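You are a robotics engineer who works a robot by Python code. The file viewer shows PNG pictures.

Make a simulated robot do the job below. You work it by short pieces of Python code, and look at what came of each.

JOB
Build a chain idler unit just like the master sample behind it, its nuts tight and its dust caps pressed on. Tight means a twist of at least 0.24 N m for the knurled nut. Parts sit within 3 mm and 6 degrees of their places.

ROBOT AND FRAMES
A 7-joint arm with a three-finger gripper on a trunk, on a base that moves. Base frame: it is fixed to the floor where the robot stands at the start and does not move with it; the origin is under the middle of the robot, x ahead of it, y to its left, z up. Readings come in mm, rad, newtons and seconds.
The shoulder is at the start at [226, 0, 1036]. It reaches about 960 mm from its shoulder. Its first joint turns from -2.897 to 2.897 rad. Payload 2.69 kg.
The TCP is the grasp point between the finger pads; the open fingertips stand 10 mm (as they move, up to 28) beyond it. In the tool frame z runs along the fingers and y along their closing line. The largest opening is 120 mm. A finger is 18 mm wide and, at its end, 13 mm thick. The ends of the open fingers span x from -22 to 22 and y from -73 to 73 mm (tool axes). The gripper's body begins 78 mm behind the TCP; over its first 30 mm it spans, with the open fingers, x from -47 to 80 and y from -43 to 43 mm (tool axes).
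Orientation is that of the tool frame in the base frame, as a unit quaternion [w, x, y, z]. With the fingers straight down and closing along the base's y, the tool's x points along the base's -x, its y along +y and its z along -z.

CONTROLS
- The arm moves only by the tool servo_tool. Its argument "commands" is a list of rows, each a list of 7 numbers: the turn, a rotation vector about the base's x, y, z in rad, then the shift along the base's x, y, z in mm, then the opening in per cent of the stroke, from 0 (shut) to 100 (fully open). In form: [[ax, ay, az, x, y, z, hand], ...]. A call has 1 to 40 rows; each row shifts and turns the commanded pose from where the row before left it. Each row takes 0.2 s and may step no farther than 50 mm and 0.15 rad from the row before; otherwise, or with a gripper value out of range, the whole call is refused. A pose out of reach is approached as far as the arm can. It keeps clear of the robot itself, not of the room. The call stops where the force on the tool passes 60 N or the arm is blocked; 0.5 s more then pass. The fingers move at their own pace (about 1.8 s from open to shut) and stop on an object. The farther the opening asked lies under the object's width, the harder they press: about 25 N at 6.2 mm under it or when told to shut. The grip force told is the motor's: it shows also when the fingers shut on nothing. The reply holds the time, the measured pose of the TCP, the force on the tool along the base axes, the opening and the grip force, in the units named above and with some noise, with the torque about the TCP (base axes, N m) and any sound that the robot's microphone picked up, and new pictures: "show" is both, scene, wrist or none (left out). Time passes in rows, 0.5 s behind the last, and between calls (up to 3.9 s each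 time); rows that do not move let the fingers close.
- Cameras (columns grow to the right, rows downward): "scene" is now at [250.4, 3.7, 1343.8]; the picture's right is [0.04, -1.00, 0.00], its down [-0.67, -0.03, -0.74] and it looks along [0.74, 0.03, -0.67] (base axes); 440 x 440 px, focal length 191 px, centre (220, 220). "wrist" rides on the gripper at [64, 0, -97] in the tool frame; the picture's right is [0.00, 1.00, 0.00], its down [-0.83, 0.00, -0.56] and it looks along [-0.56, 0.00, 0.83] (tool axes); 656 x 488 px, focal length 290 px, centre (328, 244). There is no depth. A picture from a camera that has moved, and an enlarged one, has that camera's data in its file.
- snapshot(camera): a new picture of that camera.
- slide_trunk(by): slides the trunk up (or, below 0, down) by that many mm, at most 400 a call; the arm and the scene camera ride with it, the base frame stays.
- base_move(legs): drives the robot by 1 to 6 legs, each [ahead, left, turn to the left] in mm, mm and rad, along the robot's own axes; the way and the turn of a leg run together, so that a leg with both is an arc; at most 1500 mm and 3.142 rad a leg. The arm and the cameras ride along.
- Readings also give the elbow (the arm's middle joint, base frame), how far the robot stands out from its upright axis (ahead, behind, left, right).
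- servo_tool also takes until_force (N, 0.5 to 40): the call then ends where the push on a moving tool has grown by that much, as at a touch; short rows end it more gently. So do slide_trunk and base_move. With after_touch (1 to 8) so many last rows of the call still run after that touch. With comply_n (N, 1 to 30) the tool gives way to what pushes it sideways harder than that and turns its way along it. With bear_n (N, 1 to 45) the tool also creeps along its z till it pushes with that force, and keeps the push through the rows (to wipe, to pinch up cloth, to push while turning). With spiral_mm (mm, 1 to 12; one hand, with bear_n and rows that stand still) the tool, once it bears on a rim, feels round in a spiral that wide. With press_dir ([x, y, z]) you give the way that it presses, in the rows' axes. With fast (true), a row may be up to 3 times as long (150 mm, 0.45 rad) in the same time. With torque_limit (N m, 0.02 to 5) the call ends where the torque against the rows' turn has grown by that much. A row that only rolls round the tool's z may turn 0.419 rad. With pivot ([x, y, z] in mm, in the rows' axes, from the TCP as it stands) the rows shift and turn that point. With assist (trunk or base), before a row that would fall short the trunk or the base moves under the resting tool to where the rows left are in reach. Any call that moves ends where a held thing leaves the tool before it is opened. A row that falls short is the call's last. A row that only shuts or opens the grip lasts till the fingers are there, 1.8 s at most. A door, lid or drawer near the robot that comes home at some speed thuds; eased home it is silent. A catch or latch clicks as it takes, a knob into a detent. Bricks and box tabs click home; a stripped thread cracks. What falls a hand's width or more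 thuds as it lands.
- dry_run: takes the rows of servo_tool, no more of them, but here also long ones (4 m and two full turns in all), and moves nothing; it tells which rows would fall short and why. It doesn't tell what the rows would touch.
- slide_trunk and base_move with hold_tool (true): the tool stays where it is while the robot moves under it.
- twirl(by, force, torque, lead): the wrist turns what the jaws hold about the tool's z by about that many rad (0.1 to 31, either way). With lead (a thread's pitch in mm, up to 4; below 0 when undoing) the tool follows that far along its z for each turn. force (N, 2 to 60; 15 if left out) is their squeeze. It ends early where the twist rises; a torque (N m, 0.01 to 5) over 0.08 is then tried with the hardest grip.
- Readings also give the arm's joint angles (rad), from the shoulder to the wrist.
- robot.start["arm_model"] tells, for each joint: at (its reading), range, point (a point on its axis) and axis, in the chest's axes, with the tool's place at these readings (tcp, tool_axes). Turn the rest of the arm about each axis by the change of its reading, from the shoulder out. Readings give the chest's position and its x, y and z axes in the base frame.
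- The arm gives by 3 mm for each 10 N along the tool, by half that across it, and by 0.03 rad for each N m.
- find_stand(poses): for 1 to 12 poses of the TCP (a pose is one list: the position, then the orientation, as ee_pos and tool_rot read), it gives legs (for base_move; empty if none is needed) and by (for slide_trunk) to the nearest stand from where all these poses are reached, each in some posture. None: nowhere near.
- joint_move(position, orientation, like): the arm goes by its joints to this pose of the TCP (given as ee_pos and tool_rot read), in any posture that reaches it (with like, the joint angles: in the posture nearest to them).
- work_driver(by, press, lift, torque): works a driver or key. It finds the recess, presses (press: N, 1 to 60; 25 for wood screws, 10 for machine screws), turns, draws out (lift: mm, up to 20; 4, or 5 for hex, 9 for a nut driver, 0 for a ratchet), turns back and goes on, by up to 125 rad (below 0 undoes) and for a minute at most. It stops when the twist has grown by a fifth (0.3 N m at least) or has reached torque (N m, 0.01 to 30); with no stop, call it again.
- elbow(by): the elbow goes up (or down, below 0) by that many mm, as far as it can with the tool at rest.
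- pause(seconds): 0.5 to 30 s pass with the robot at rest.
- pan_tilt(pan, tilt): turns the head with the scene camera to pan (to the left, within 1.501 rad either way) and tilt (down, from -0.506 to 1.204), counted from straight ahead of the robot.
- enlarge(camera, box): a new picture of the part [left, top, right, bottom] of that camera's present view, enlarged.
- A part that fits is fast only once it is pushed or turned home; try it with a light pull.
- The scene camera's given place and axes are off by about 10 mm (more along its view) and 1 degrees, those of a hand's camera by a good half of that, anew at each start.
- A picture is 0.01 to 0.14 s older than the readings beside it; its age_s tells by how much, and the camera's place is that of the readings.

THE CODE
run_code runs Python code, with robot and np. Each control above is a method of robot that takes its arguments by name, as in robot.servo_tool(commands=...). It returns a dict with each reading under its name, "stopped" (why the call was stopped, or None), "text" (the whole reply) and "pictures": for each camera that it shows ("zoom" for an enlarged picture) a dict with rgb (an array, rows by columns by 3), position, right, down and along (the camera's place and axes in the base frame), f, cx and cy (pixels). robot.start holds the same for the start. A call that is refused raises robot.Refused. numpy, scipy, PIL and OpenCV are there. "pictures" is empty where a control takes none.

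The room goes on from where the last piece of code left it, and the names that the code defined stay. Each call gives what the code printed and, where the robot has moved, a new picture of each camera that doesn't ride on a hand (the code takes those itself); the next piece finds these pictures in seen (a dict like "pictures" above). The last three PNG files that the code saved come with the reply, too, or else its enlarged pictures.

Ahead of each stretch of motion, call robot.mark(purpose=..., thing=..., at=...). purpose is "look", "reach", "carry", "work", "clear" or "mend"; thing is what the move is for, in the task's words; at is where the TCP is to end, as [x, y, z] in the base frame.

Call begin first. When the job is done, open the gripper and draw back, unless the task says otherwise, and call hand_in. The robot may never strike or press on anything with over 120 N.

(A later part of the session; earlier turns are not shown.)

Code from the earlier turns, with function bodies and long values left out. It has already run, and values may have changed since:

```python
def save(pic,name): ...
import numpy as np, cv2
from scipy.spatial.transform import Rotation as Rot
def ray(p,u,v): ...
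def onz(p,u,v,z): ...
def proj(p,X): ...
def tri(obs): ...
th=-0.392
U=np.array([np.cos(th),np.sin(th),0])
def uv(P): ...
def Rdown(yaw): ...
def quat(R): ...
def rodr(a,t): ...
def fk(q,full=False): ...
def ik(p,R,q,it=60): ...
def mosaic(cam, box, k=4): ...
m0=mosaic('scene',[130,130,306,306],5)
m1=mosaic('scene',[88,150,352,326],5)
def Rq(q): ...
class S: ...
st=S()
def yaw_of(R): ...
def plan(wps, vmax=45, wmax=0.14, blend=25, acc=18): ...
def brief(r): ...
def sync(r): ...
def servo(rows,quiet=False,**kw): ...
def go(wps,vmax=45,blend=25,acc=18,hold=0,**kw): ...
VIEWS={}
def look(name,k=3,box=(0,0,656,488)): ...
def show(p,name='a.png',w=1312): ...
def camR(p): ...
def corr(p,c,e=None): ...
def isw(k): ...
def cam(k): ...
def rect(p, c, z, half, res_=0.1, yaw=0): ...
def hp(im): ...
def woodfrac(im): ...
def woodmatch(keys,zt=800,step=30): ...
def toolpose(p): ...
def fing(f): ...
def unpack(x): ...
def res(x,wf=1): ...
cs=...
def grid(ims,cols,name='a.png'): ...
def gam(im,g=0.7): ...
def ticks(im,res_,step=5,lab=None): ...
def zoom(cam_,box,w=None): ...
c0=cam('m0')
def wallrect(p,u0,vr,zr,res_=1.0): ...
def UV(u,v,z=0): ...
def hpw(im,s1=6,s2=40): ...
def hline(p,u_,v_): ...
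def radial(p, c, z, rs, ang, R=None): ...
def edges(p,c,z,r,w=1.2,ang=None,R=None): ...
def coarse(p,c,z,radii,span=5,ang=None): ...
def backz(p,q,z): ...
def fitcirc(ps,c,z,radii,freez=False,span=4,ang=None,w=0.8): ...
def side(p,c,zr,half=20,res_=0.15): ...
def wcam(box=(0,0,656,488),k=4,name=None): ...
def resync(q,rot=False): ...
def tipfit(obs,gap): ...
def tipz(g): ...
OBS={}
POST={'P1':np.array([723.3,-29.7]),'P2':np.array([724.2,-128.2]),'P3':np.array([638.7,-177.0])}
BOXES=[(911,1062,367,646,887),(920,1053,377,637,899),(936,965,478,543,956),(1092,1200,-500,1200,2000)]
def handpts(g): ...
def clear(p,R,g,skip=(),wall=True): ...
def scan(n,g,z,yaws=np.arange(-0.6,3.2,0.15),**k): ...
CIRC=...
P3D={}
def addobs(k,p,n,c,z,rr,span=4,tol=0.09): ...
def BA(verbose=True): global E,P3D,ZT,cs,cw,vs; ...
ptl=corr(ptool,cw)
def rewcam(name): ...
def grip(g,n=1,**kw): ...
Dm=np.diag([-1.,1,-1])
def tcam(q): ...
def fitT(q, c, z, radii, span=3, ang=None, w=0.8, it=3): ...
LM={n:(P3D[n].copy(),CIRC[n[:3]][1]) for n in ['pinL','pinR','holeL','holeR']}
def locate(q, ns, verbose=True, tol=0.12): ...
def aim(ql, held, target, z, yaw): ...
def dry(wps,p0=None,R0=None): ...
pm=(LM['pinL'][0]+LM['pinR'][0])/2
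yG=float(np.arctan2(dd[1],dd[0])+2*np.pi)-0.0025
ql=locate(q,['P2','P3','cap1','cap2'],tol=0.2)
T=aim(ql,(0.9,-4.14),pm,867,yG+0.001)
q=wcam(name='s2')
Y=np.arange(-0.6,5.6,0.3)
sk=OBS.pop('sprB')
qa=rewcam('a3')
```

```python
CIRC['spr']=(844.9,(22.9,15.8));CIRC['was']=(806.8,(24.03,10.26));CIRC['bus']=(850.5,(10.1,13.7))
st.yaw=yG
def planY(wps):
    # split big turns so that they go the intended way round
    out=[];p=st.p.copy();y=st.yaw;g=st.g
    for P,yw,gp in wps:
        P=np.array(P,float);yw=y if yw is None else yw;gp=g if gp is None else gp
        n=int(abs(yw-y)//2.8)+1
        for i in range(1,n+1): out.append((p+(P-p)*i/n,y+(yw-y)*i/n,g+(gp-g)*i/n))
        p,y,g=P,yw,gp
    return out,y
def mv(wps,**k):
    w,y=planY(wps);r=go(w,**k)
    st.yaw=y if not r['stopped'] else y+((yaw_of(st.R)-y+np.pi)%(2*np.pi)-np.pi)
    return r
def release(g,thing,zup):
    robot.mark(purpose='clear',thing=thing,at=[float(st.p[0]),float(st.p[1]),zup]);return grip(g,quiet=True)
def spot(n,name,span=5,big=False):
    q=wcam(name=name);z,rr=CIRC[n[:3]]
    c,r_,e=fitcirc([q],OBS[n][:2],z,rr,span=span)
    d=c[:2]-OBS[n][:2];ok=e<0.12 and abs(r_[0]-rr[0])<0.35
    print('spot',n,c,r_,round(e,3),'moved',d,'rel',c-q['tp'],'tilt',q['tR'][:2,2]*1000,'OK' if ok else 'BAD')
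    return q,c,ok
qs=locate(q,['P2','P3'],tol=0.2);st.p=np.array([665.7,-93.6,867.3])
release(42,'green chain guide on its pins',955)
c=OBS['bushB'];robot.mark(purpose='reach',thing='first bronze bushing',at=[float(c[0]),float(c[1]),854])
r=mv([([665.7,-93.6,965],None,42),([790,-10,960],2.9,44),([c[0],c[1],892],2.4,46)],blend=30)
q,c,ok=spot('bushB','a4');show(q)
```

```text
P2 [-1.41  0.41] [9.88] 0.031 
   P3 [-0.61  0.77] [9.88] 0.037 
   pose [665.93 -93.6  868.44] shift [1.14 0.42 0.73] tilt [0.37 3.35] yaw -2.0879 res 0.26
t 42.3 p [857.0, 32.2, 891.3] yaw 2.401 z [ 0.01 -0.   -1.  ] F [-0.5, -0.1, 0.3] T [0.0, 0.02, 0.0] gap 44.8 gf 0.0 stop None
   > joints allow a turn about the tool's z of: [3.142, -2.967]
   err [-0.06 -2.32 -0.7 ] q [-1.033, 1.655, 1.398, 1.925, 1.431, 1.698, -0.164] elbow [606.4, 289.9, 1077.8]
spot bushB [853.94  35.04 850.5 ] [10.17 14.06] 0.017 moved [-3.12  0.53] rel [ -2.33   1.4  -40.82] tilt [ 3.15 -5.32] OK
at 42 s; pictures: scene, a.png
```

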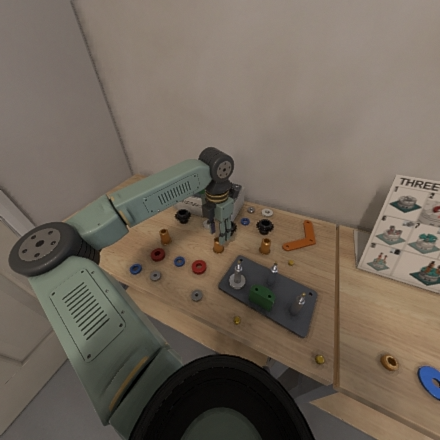

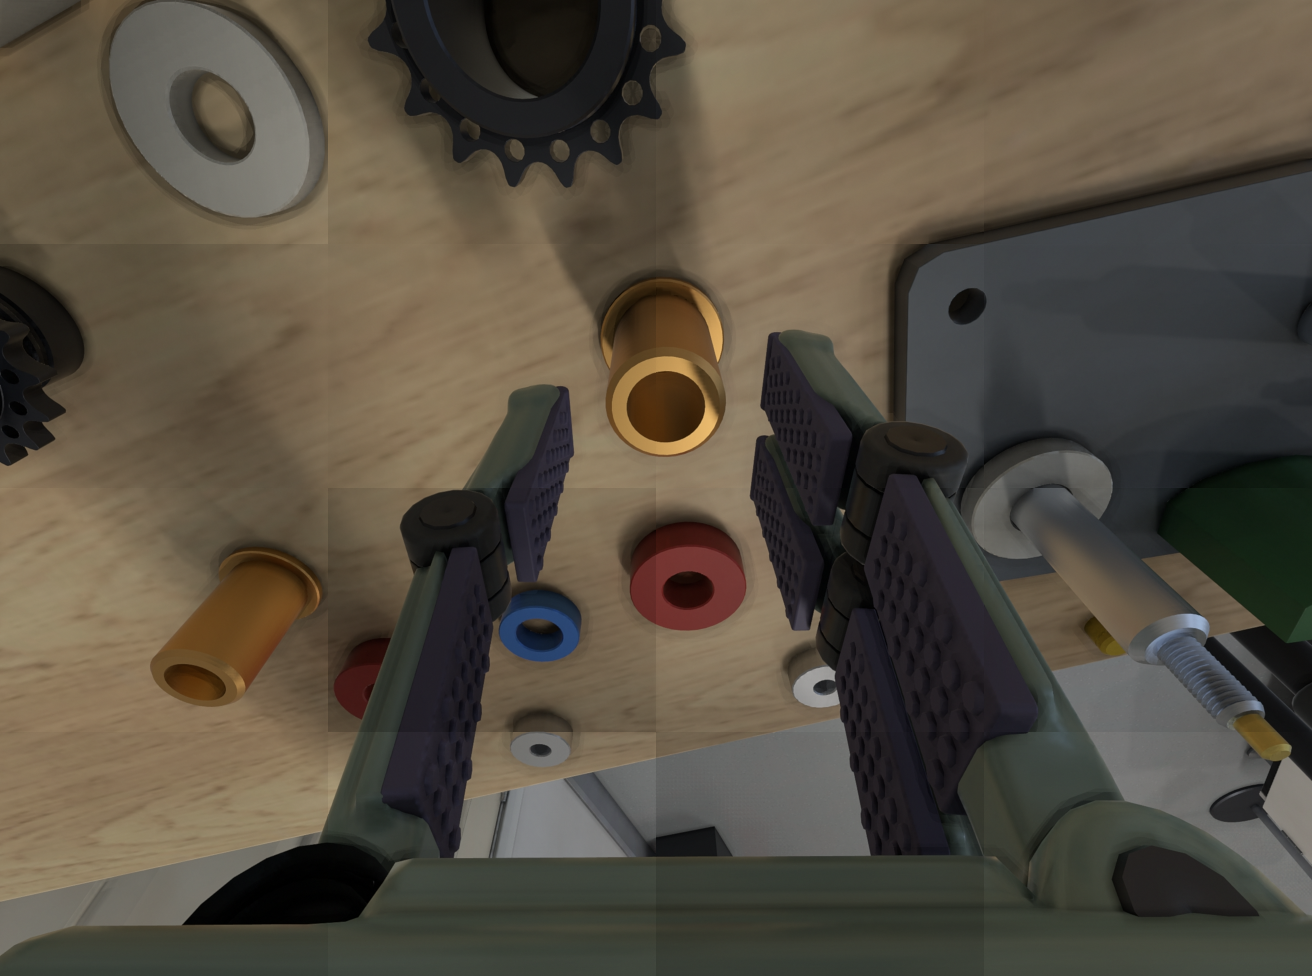

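```python
CIRC['bus']=(850.5,(10.15,14.0))
for n in ['redB','redA','blueB']: LM[n]=(P3D[n].copy(),CIRC[n[:3]][1])
def pickdown(q,n,z,gclose,lms=None,yaw=None,vmax=15):
    ql=locate(q,[k for k in (lms or LM) if k!=n],verbose=False);zc,rr=CIRC[n[:3]]
    c,r_,e=fitcirc([ql],OBS[n][:2],zc,rr,span=5)
    print('hand',ql['tp'],'shift',ql['tp']-q['tp'],'tilt',ql['tR'][:2,2]*1000,'part',c,r_,round(e,3))
    st.p=ql['tp'].copy();st.R=ql['tR'].copy();yaw=st.yaw if yaw is None else yaw
    r=mv([([c[0],c[1],z],yaw,None)],vmax=vmax,acc=10)
    r=grip(gclose);OBS.pop(n);LM.pop(n,None)
    return c,r
def inhand(q,kind,z0,span=3):
    P,r_,e=fitT(q,(0,0),z0,CIRC[kind][1],span=span);print('in hand',P,r_,round(e,3));return P
c,r=pickdown(q,'bushB',854,27,['holeL','redB','blueB','P1'])
q=wcam(box=(164,122,492,366),name='g3');H=inhand(q,'bus',-3.5)
P=POST['P1'];robot.mark(purpose='carry',thing='first bronze bushing onto the left post',at=[float(P[0]),float(P[1]),876])
r=mv([([c[0],c[1],930],None,None),([810,12,982],1.9,None),([P[0],P[1],982],1.3,None)],blend=35)
q=wcam(name='h3');show(q);H=inhand(q,'bus',H[2]);ql=locate(q,['pinL','holeL','P2','nutB','redB','cap1'][1:])
```

```text
hand [858.15  33.21 891.73] shift [ 1.88 -0.44  0.4 ] tilt [ 3.34 -4.52] part [855.68  34.77 850.5 ] [10.2 14.1] 0.012
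t 43.5 p [853.8, 34.5, 855.5] yaw 2.392 z [ 0.  0. -1.] F [0.1, -1.0, -0.4] T [0.0, 0.02, 0.01] gap 44.8 gf 0.0 stop None
   > joints allow a turn about the tool's z of: [3.142, -2.793]
   err [-1.88 -0.27  1.5 ] q [-1.042, 1.614, 1.464, 1.953, 1.494, 1.655, -0.162] elbow [603.3, 293.0, 1057.2]
t 44.0 p [853.9, 34.6, 855.6] yaw 2.392 z [ 0.  0. -1.] F [1.2, 0.7, 0.5] T [-0.04, 0.03, -0.04] gap 29.9 gf 8.6 stop None
   > mean force: [0.04, 0.18, 0.21]
   > joints allow a turn about the tool's z of: [3.142, -2.793]
in hand [-0.34  0.64 -3.46] [10.15 14.01] 0.007
t 46.9 p [720.6, -30.5, 982.6] yaw 1.295 z [ 0.  0. -1.] F [0.1, 0.1, -2.1] T [0.0, -0.01, -0.04] gap 29.9 gf 12.5 stop None
   > joints allow a turn about the tool's z of: [2.443, -1.222]
   err [-2.65 -0.93  0.6 ] q [-1.098, 1.826, 1.126, 2.255, 1.089, 1.735, 0.595] elbow [579.7, 295.6, 1140.0]
in hand [-0.46  0.63 -3.17] [10.15 14.  ] 0.048
   holeL [-1.1   1.61] [5.5] 0.051 
   nutB [ 0.25 -1.05] [15.8   5.37] 0.331 SKIP
   redB [-1.11  1.59] [24.01 10.36] 0.06 
   cap1 [-1.23  1.62] [6.79] 0.136 SKIP
   pose [721.15 -30.29 981.09] shift [ 0.98 -1.48  0.02] tilt [ 0.72 -1.17] yaw 1.2995 res 0.19
at 47 s; pictures: scene, a.png
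```

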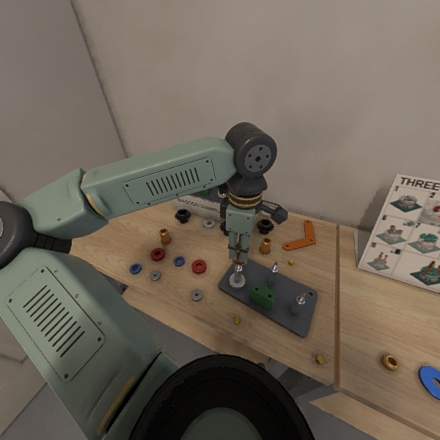

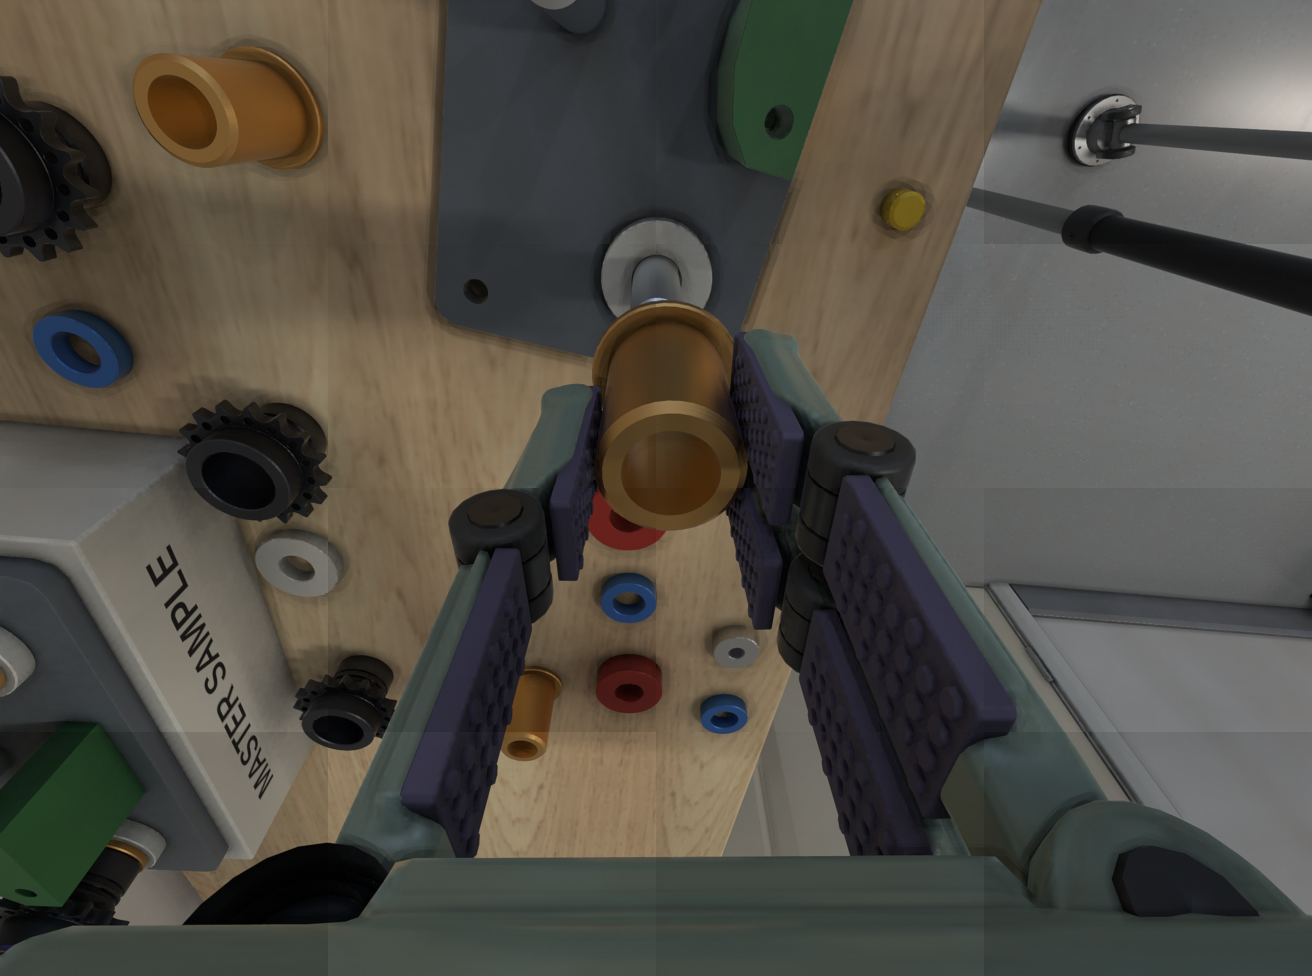

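```python
LM['gL']=(np.r_[LM['pinL'][0][:2],865.3],(4.42,));LM['gR']=(np.r_[LM['pinR'][0][:2],865.3],(4.42,))
ql=locate(q,['holeL','redB','blueB','bushC','gL','redA'])
print('washer',fitcirc([ql],POST['P1'],818.8,(24.03,),span=2,ang=1.3+np.pi+np.linspace(-1.8,1.8,60)))
t=tcam(q);print('flange',fitcirc([t],(0,0),-54,(19.,),span=2,ang=np.pi+np.linspace(-1.5,1.5,60),w=0.6))
grid([ticks(gam(rect(t,(0,0),-54,26,0.08)),0.08),side(rewcam('a4'),c,(770,870),26,0.15)],2,'b.png')
```

```text
holeL [-1.1   1.61] [5.5] 0.051 
   redB [-1.11  1.59] [24.01 10.36] 0.06 
   blueB [-0.94  1.54] [17.95 10.23] 0.057 
   bushC [-1.22  1.37] [10.23] 0.01 
   gL [-1.05  1.88] [4.51] 0.066 
   redA [-0.65  1.61] [23.94 10.11] 0.094 
   pose [721.14 -30.47 980.99] shift [ 0.97 -1.66 -0.07] tilt [ 0.87 -0.68] yaw 1.3010 res 1.22
washer (array([722.59, -29.26, 818.8 ]), array([24.08]), 0.022835165182051753)
flange (array([ -1.77,   1.48, -54.  ]), array([19.18]), 0.08069893962407448)
at 47 s; pictures: b.png
```

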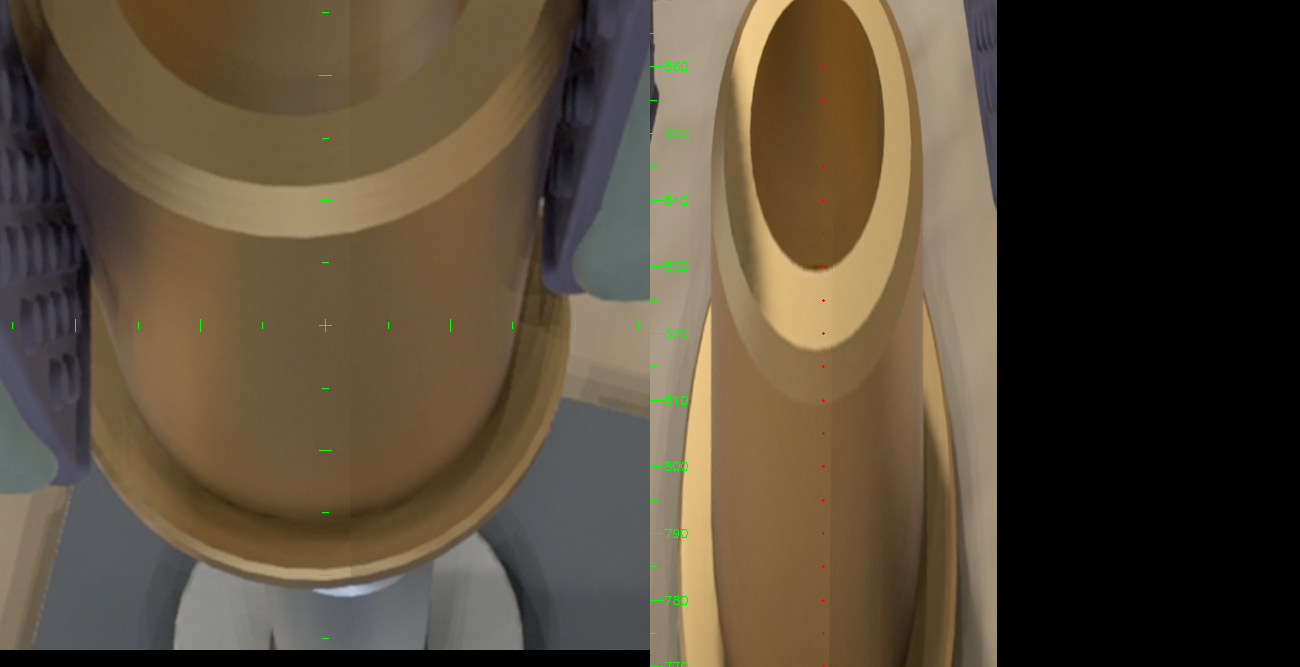

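```python
POST['P1']=np.array([722.9,-29.5]);LM['P1']=(np.r_[POST['P1'],880.85],(10.02,))
def lower(ql,H,target,zseat,zfast,F=8,v=5):
    T=aim(ql,H,target,zseat-1.2,st.yaw);print('T',T,'corr',T[:2]-st.p[:2])
    r=mv([([T[0],T[1],zfast],None,None),(T,None,None)],vmax=v,acc=4,until_force=F,blend=4)
    return r
r=lower(ql,(-0.45,0.6),POST['P1'],819.4+53.2+3.3,968)
q=wcam(name='s3');show(q);H=inhand(q,'bus',-3.3);print(q['tp'])
```

```text
T [723.6  -29.23 874.7 ] corr [2.46 1.24]
t 51.5 p [724.0, -29.3, 877.1] yaw 1.294 z [-0. -0. -1.] F [-2.8, -2.1, 2.3] T [-0.04, 0.12, -0.01] gap 29.9 gf 12.3 stop None
   > joints allow a turn about the tool's z of: [2.443, -3.665]
   err [ 0.4  -0.07  2.4 ] q [-1.107, 1.707, 1.382, 2.367, 1.34, 1.6, 0.574] elbow [582.8, 305.0, 1091.9]
in hand [-1.03  0.71 -2.26] [10.15 13.96] 0.105
[722.69 -28.68 875.77]
at 52 s; pictures: scene, a.png
```

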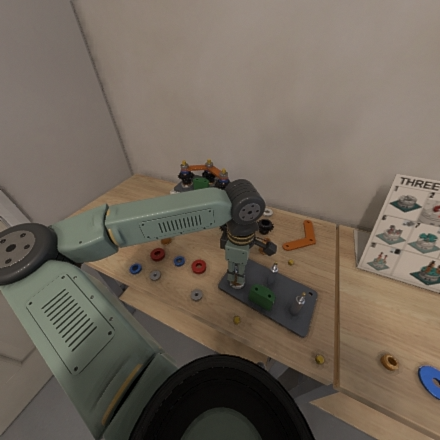

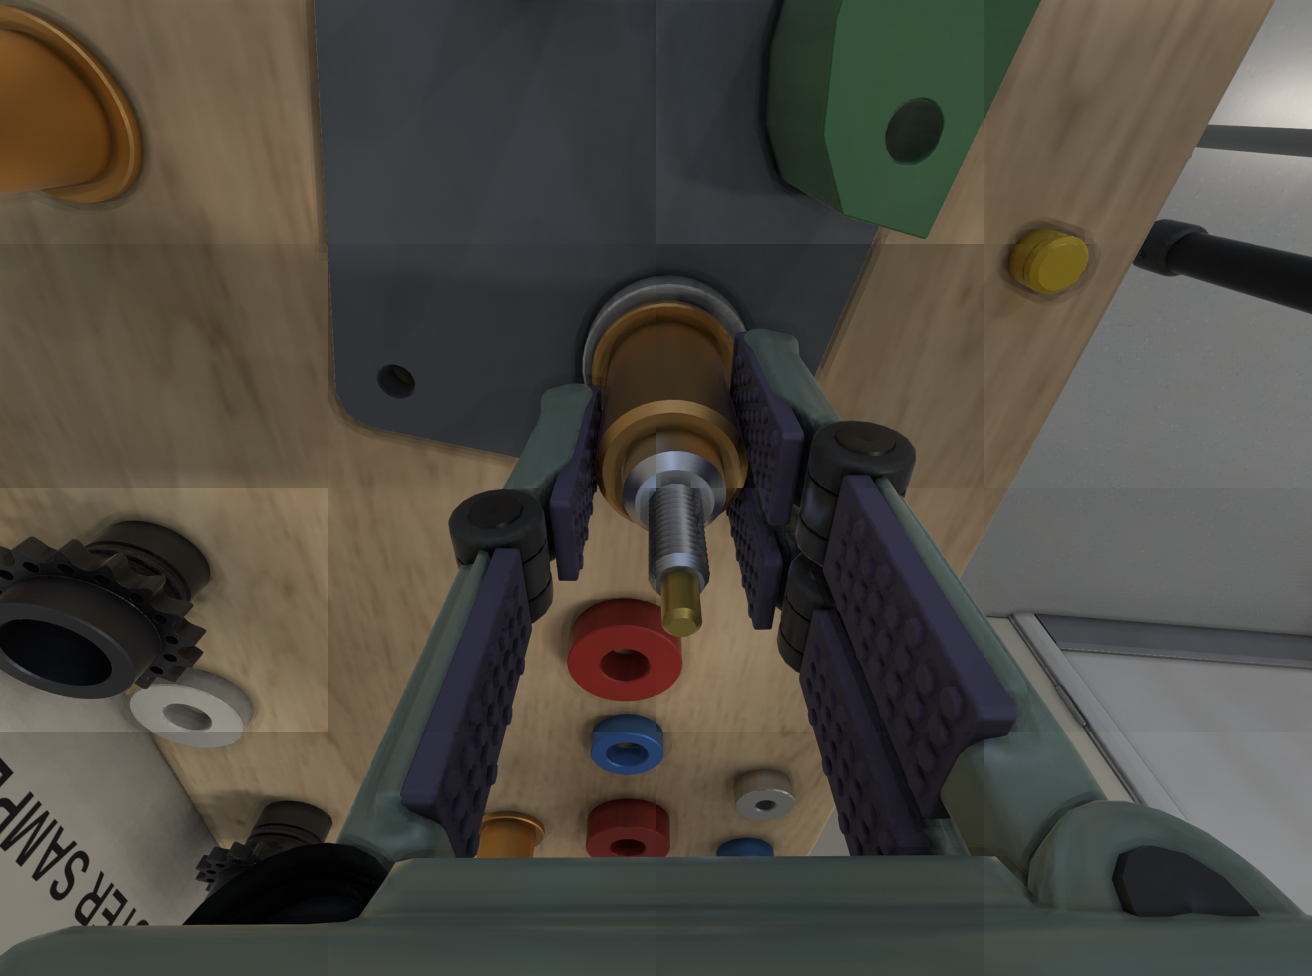

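```python
def leave(g,thing,n,yaw,gap,zh,zg,label,zup=958,via=None):
    release(g,thing,zup);x,y=st.p[:2]
    c=OBS[n];robot.mark(purpose='reach',thing=label,at=[float(c[0]),float(c[1]),zg])
    m=np.array([x,y])*0.3+np.array(c[:2])*0.7 if via is None else np.array(via)
    return mv([([x,y,zup],None,g),([m[0],m[1],max(zup-8,zh)],st.yaw*0.15+yaw*0.85,g*0.2+gap*0.8),([c[0],c[1],zh],yaw,gap)],blend=28)
print(clear(np.array([*OBS['sprB'][:2],886]),Rdown(0),60,('sprB',)))
r=leave(46,'first bushing on the left post','sprB',0.0,62,888,862,'first sprocket')
q,c,ok=spot('sprB','a5');show(q)
```

```text
(36.7, 'box0')
t 56.6 p [937.5, 0.7, 891.4] yaw -0.010 z [-0.    0.01 -1.  ] F [0.0, -1.3, 0.4] T [0.04, 0.0, -0.02] gap 60.7 gf 0.0 stop None
   > joints allow a turn about the tool's z of: [0.524, -5.411]
   err [ 0.66 -0.16  3.4 ] q [-0.808, 1.696, 1.463, 1.616, 1.442, 1.677, 2.334] elbow [665.4, 238.0, 1086.8]
spot sprB [937.74  -0.51 844.9 ] [22.97 16.13] 0.074 moved [ 0.9  -1.38] rel [ -0.31  -0.74 -45.03] tilt [-2.6   5.35] OK
at 57 s; pictures: scene, a.png
```

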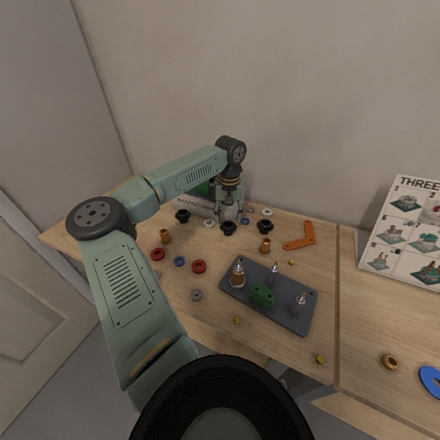

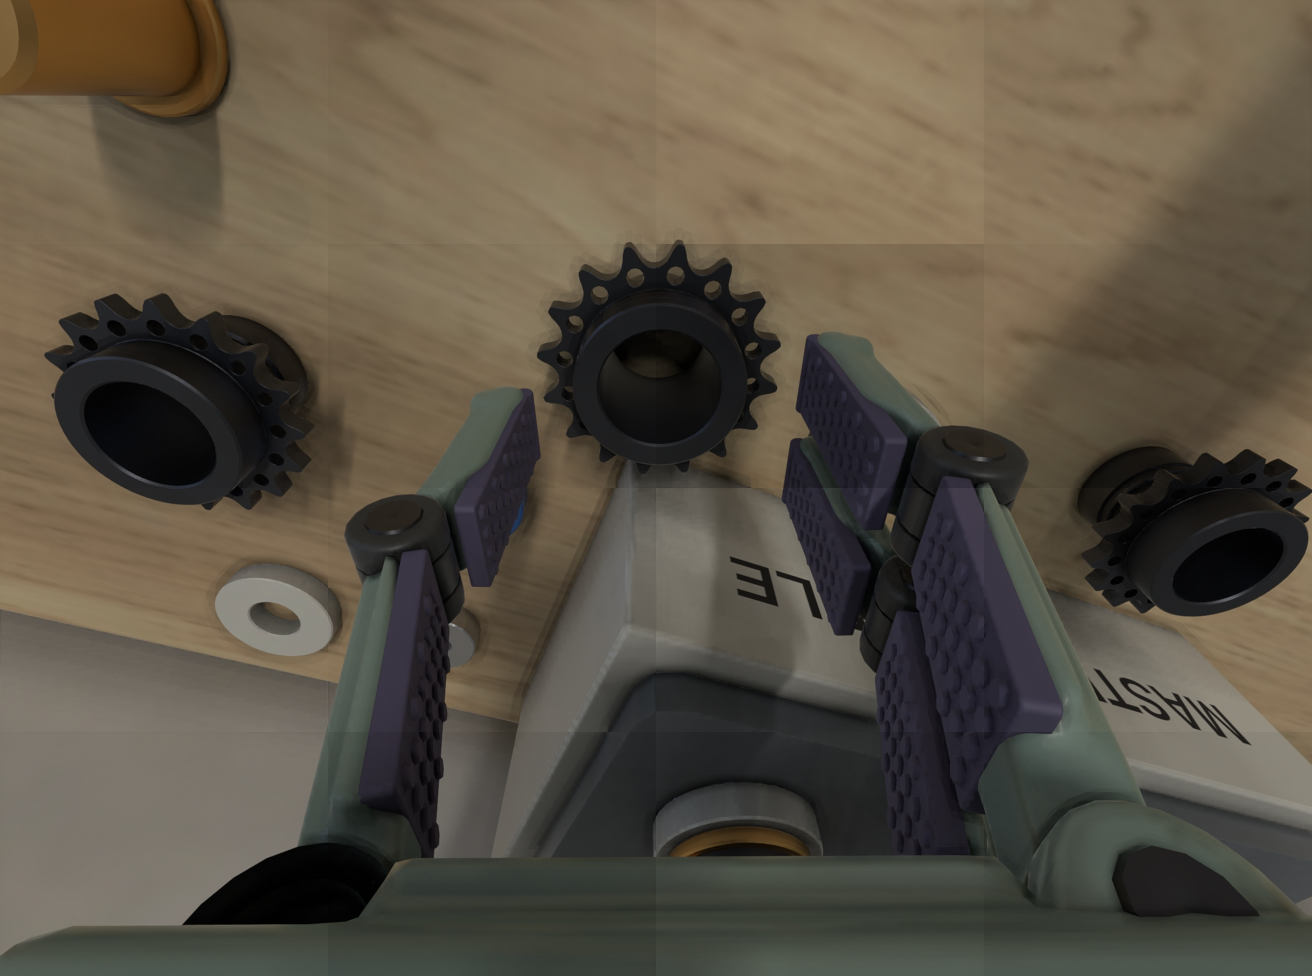

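```python
CIRC['spr']=(844.9,(22.95,16.1))
def pickT(q,n,dz,gclose,yaw=None,vmax=15,until=None):
    # grip from the hand-frame measurement; dz: TCP height over the part's top edge
    zc,rr=CIRC[n[:3]];c,_,_=fitcirc([q],OBS[n][:2],zc,rr,span=5)
    h0=Dm@q['tR'].T@(c-q['tp']);h,r_,e=fitT(q,h0,h0[2],rr,span=1.5)
    tp=(q['tp']+np.array(q['r']['ee_pos'])+[0,1.2,-0.6])/2
    zs=zc-h[2];tp[2]=0.7*zs+0.3*tp[2] if abs(zs-tp[2])<2.5 and rr[0]>12 else tp[2]
    h2,_,_=fitcirc([tcam(q)],h,zc-tp[2],rr,span=0)
    c=tp+q['tR']@Dm@h2
    print('hand',tp,'z by size',round(zs,2),'part',c,'rel',h2,round(e,3))
    st.p=tp;st.R=q['tR'].copy()
    k={} if until is None else {'until_force':until}
    r=mv([([c[0],c[1],zc+dz],st.yaw if yaw is None else yaw,None)],vmax=vmax,acc=10,**k)
    if r['stopped']: return c,r
    r=grip(gclose);OBS.pop(n);LM.pop(n,None)
    return c,r
OBS['bushP1']=(*POST['P1'],16,872.6)
c,r=pickT(q,'sprB',17,39)
q=wcam(box=(164,122,492,366),name='g5');H=inhand(q,'spr',-17);show(q,'b.png',800)
```

```text
hand [937.77   1.06 889.93] z by size 889.74 part [937.44   0.28 844.9 ] rel [ -0.22  -1.03 -45.03] 0.119
t 57.5 p [935.4, -1.3, 862.2] yaw -0.008 z [-0. -0. -1.] F [-0.4, 0.0, 0.6] T [-0.02, 0.0, 0.01] gap 60.7 gf 0.0 stop None
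   > joints allow a turn about the tool's z of: [0.698, -5.411]
   err [-2.04 -1.58  0.3 ] q [-0.819, 1.658, 1.497, 1.641, 1.477, 1.635, 2.327] elbow [662.4, 241.6, 1070.9]
t 58.7 p [935.3, 0.6, 863.8] yaw -0.000 z [ 0. -0. -1.] F [0.9, -0.2, 2.7] T [0.08, 0.02, -0.03] gap 45.8 gf 24.3 stop None
   > mean force: [0.09, -0.34, 1.33]
   > joints allow a turn about the tool's z of: [0.698, -5.411]
in hand [  1.65  -0.11 -17.9 ] [22.95 16.21] 0.056
at 59 s; pictures: scene, b.png
```

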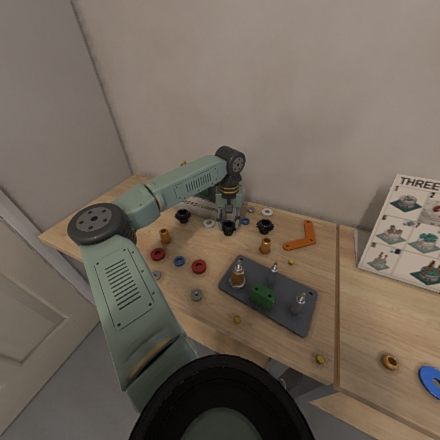

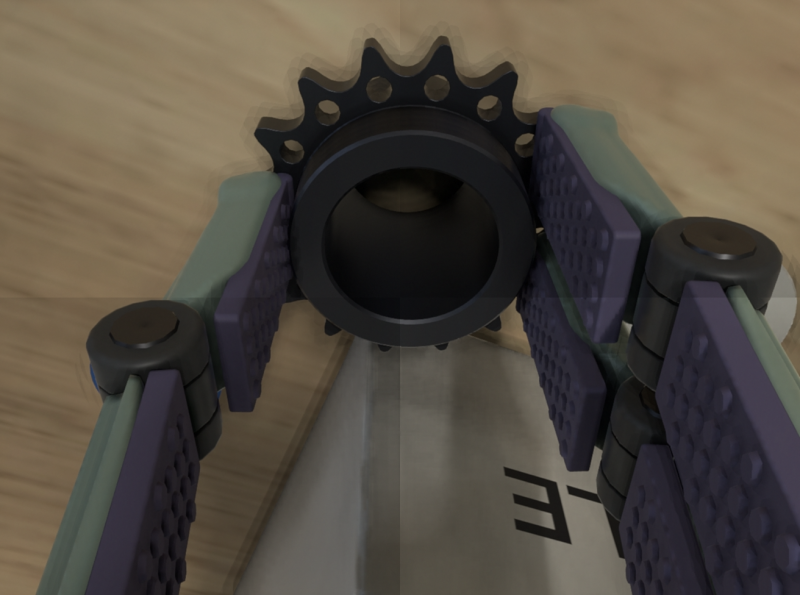

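```python
def carry(post,yaw,zh,zs,label,zlift=925,H=(0,0)):
    P=POST[post]-Rot.from_euler('z',yaw).apply([H[0],H[1],0])[:2];x,y=st.p[:2]
    robot.mark(purpose='carry',thing=label,at=[float(P[0]),float(P[1]),zs])
    d=P-[x,y];L=np.linalg.norm(d);m=np.array([x,y])+d*min(0.4,70/L)
    return mv([([x,y,zlift],None,None),([m[0],m[1],zh],st.yaw*0.65+yaw*0.35,None),([P[0],P[1],zh],yaw,None)],blend=35)
r=carry('P1',-0.1,990,888,'first sprocket onto the left post',H=H)
q=wcam(name='h5');show(q);H=inhand(q,'spr',H[2]);ql=locate(q,['holeL','P2','nutB','redB','bushC','gL','gR'])
```

```text
t 61.0 p [721.3, -28.6, 991.3] yaw -0.100 z [-0. -0. -1.] F [-0.2, 0.5, -3.3] T [0.0, -0.02, 0.01] gap 45.8 gf 24.2 stop None
   > joints allow a turn about the tool's z of: [1.047, -1.396]
   err [0.03 0.62 1.3 ] q [-1.093, 1.813, 1.101, 2.243, 1.079, 1.763, 1.99] elbow [580.4, 293.0, 1140.8]
in hand [  1.59  -0.09 -17.69] [22.95 16.13] 0.027
   holeL [-2.58  0.81] [5.46] 0.254 SKIP
   P2 [-0.36 -1.31] [10.03] 0.015 
   nutB [-1.22 -0.98] [15.97  5.36] 0.064 
   redB [-1.14 -0.91] [23.94 10.29] 0.028 
   bushC [3.36 0.11] [10.24] 0.23 SKIP
   gL [-0.34 -1.34] [4.5] 0.064 
   gR [-0.27 -1.41] [4.46] 0.05 
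   pose [720.55 -28.07 990.06] shift [ 0.49  1.08 -0.22] tilt [ 0.81 -2.15] yaw -0.0995 res 1.01
at 61 s; pictures: scene, a.png
```

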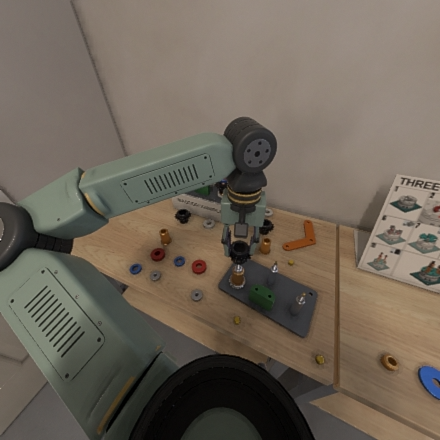

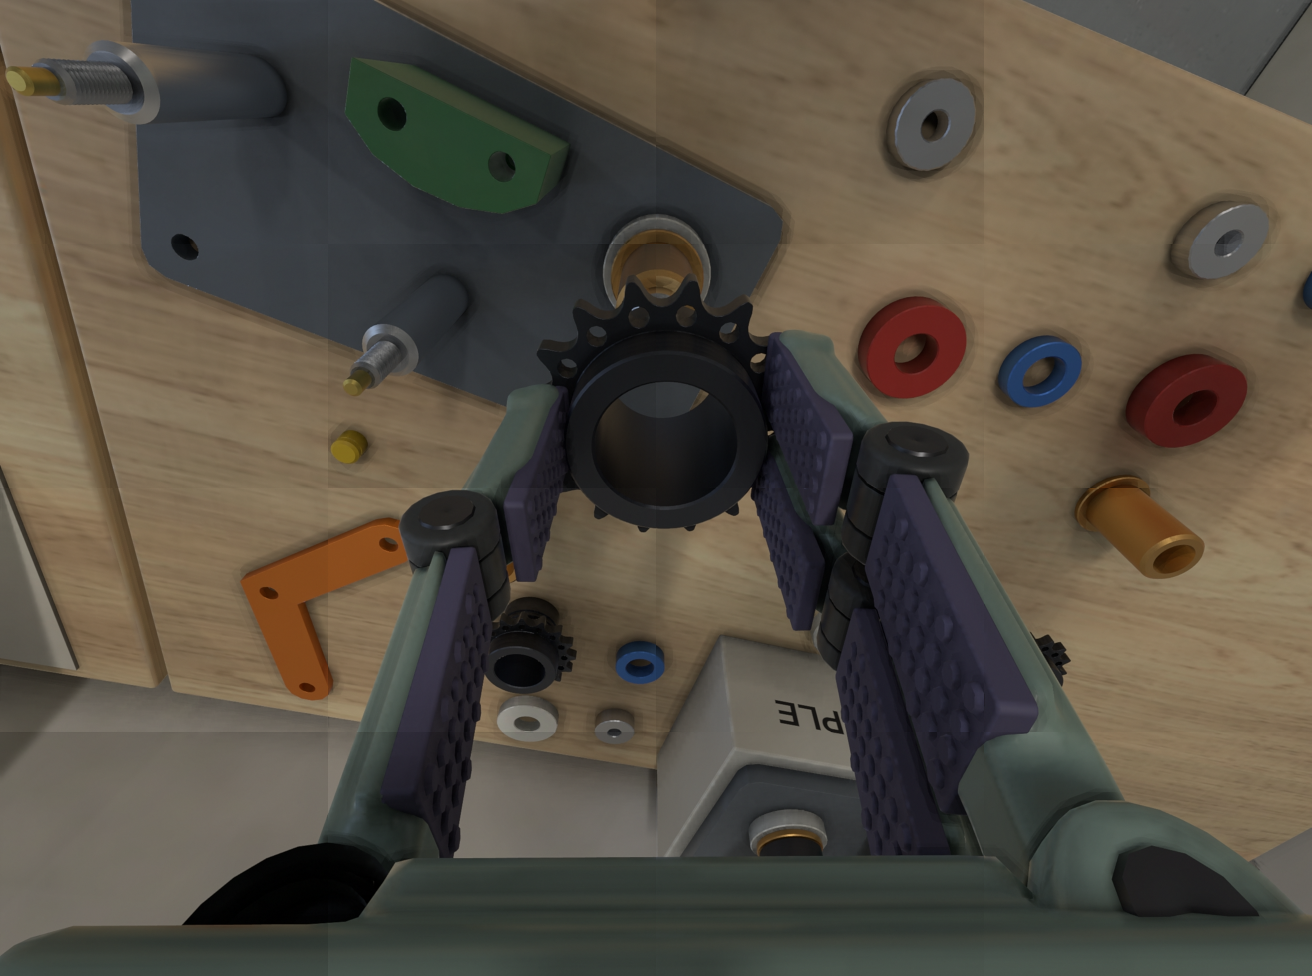

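```python
r=lower(ql,(1.4,-0.05),POST['P1'],822.4+47.5+17.7,975,F=10)
q=wcam(name='s5');show(q);H=inhand(q,'spr',-17.7);print(q['tp'])
```

```text
T [721.51 -29.31 886.4 ] corr [ 0.96 -1.24]
t 65.7 p [721.9, -30.8, 889.3] yaw -0.100 z [-0. -0. -1.] F [-2.7, 0.6, 6.4] T [0.12, 0.08, 0.06] gap 45.8 gf 24.1 stop None
   > joints allow a turn about the tool's z of: [1.047, -5.061]
   err [ 0.39 -1.49  2.9 ] q [-1.1, 1.707, 1.342, 2.361, 1.311, 1.632, 1.962] elbow [583.2, 303.2, 1092.8]
in hand [  1.72   0.21 -17.78] [22.95 15.83] 0.168
[719.88 -30.86 887.93]
at 66 s; pictures: scene, a.png
```

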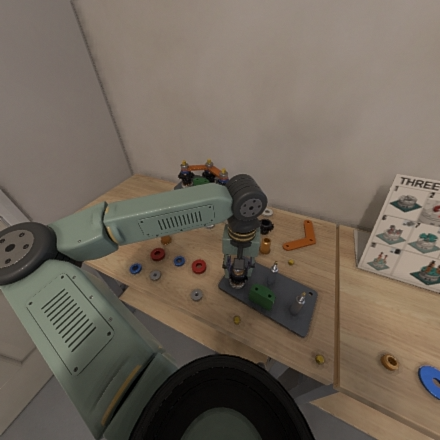

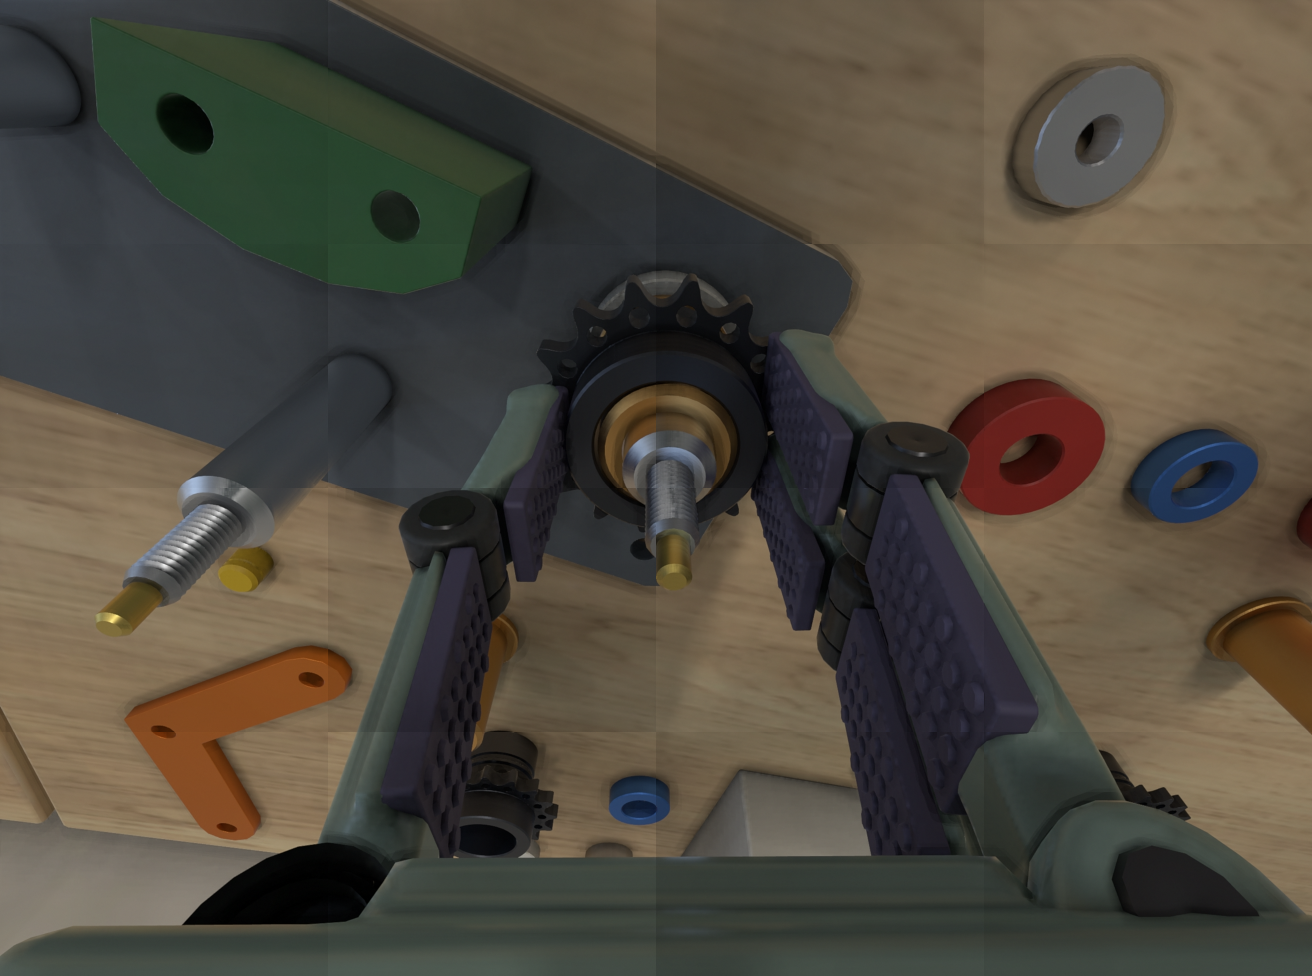

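```python
OBS.pop('bushP1');OBS['sprP1']=(*POST['P1'],35,857);OBS['colP1']=(*POST['P1'],23,872.6)
h5=ql;a5=rewcam('a5');h3=locate(rewcam('h3'),['holeL','redB','blueB','bushC','gL','redA'],verbose=False)
c3=cam('m3');c0=corr(m0,cs);c1=corr(m1,cs)
for n,o in {'boxFRt':[(h5,2*734,2*749),(a5,2*628,2*627),(h3,2*76,2*543)]}.items():
    P,e=tri(o);print(n,P,uv(P),np.round(e,1))
cc=UV(950,440)
grid([ticks(gam(rect(p,cc,z,90,0.42,yaw=th)),0.42,step=10,lab=str(z)) for z in (895,900) for p in (h5,h3,c3)],3)
```

```text
boxFRt [979.47  -8.85 888.08] [908.55 366.02 888.08] [0.3 0.5 0.4]
at 66 s; pictures: a.png
```

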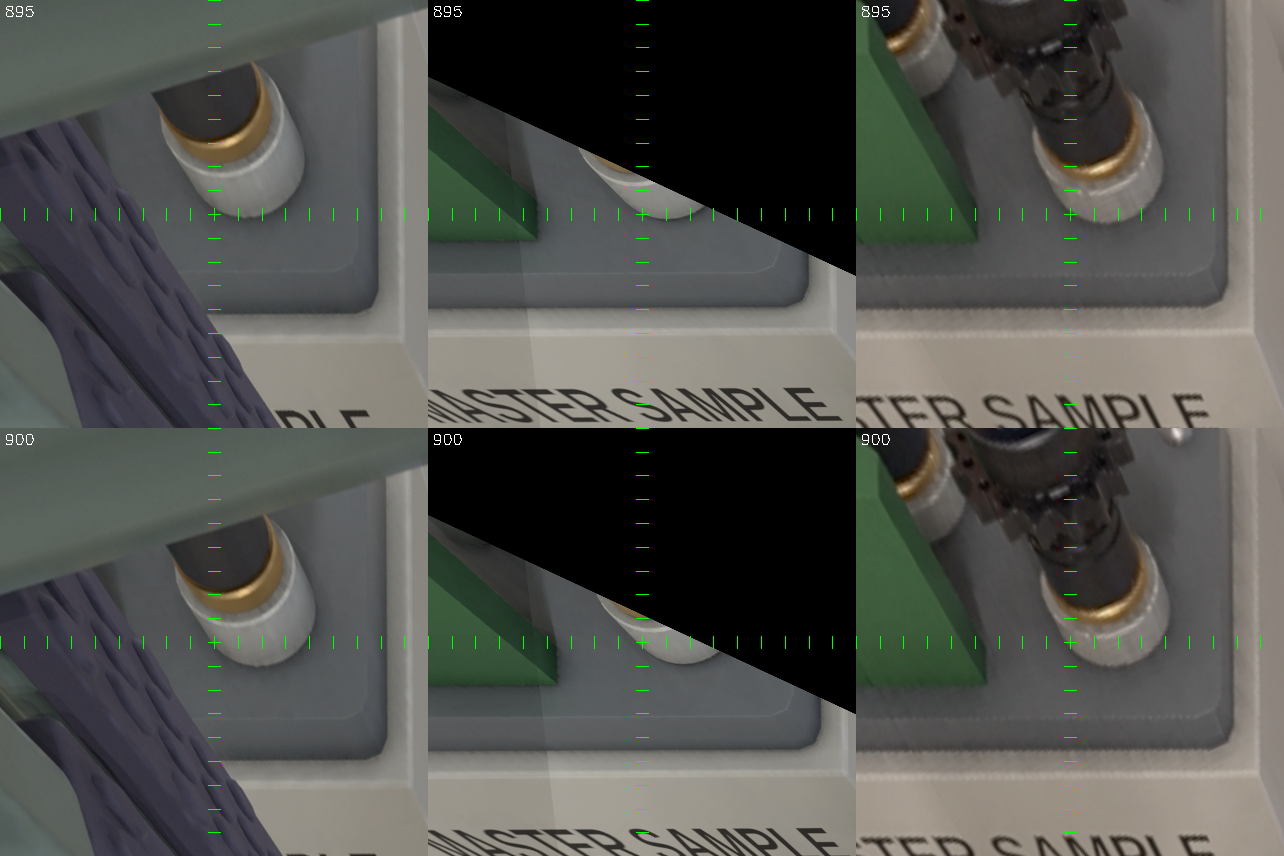

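```python
for n,(u_,v_) in {'mR':(965,421),'mL':(965,591),'mM':(1014,506)}.items():
    P=UV(u_,v_);OBS[n+'s']=(P[0],P[1],35,948);OBS[n]=(P[0],P[1],23,1007)
BOXES[:3]=[(908,1062,366,646,888),(918,1053,376,637,900),(932,960,474,540,956)]
st.lean=0.
def Rl(yaw,lean): return Rot.from_euler('z',yaw).as_matrix()@Rot.from_euler('y',-lean).as_matrix()@Dm
def mv(wps,**k):
    out=[];p=st.p.copy();y=st.yaw;g=st.g;l=st.lean
    for w in wps:
        P,yw,gp=w[:3];ln=w[3] if len(w)>3 else l
        P=np.array(P,float);yw=y if yw is None else yw;gp=g if gp is None else gp
        n=int(abs(yw-y)//(0.5 if (ln or l) else 2.8))+1
        for i in range(1,n+1): out.append((p+(P-p)*i/n,Rl(y+(yw-y)*i/n,l+(ln-l)*i/n),g+(gp-g)*i/n))
        p,y,g,l=P,yw,gp,ln
    r=go(out,**k);st.lean=l
    st.yaw=y if not r['stopped'] else y+((yaw_of(st.R)-y+np.pi)%(2*np.pi)-np.pi)
    return r
def tcam(q):
    t=dict(q);M=Rl(0,st.lean)
    for k in ('position','right','down','along'): t[k]=M@ptl[k]
    return t
OBS['washB']=(981.6,80.2,24,807.3)
LEAN=0.07;yB=-0.3
def tcp_for(c,zc,yaw,lean,depth): return np.array([c[0],c[1],zc])-depth*Rl(yaw,lean)[:,2]
TB=tcp_for(OBS['washB'],804.5,yB,LEAN,24.1);print(TB)
for dz in (0,15,30,60,100): print(dz,clear(TB+[0,0,dz],Rl(yB,LEAN),58,('washB',)))
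rows,_,_,_=plan([(st.p+[0,0,70],None,None),(TB+[-30,0,100],Rl(yB,LEAN),None),(TB,None,None)]);print(robot.dry_run(commands=rows)['text'])
```

```text
[979.99  80.7  828.54]
0 (9.6, 'box1')
15 (10.8, 'mRs')
30 (10.8, 'mRs')
60 (12.1, 'box0')
100 (19.5, 'box0')
every row is in reach
at 66 s; pictures: scene
```

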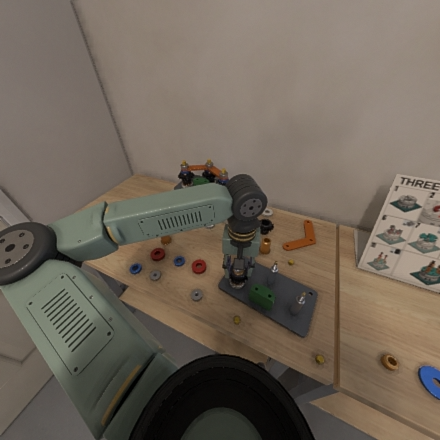

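```python
st.p=np.array([721.3,-29.6,886.6])
release(58,'first sprocket on the left post',958);x,y=st.p[:2]
robot.mark(purpose='reach',thing='second washer',at=[float(a) for a in TB])
r=mv([([x,y,958],None,58),(TB-55*U+[0,0,90],-0.27,58,LEAN),(TB-12*U+[0,0,28],yB,58,LEAN)],blend=28)
q,c,ok=spot('washB','a6');show(q)
z=zoom('scene',(175,150,255,240));save(z,'b.png')
```

```text
t 69.3 p [967.6, 85.8, 856.4] yaw -0.298 z [ 0.07 -0.03 -1.  ] F [1.0, 0.2, -0.4] T [-0.01, 0.04, -0.01] gap 58.3 gf 0.1 stop None
   > joints allow a turn about the tool's z of: [0.175, -5.934]
   err [-1.3   0.52 -0.14] q [-0.929, 1.635, 1.496, 1.543, 1.525, 1.578, 2.827] elbow [639.8, 269.5, 1060.3]
spot washB [981.53  78.64 806.8 ] [23.86 10.22] 0.032 moved [-0.07 -1.56] rel [ 13.97  -6.29 -48.24] tilt [ 68.09 -27.16] OK
at 69 s; pictures: scene, a.png, b.png
```

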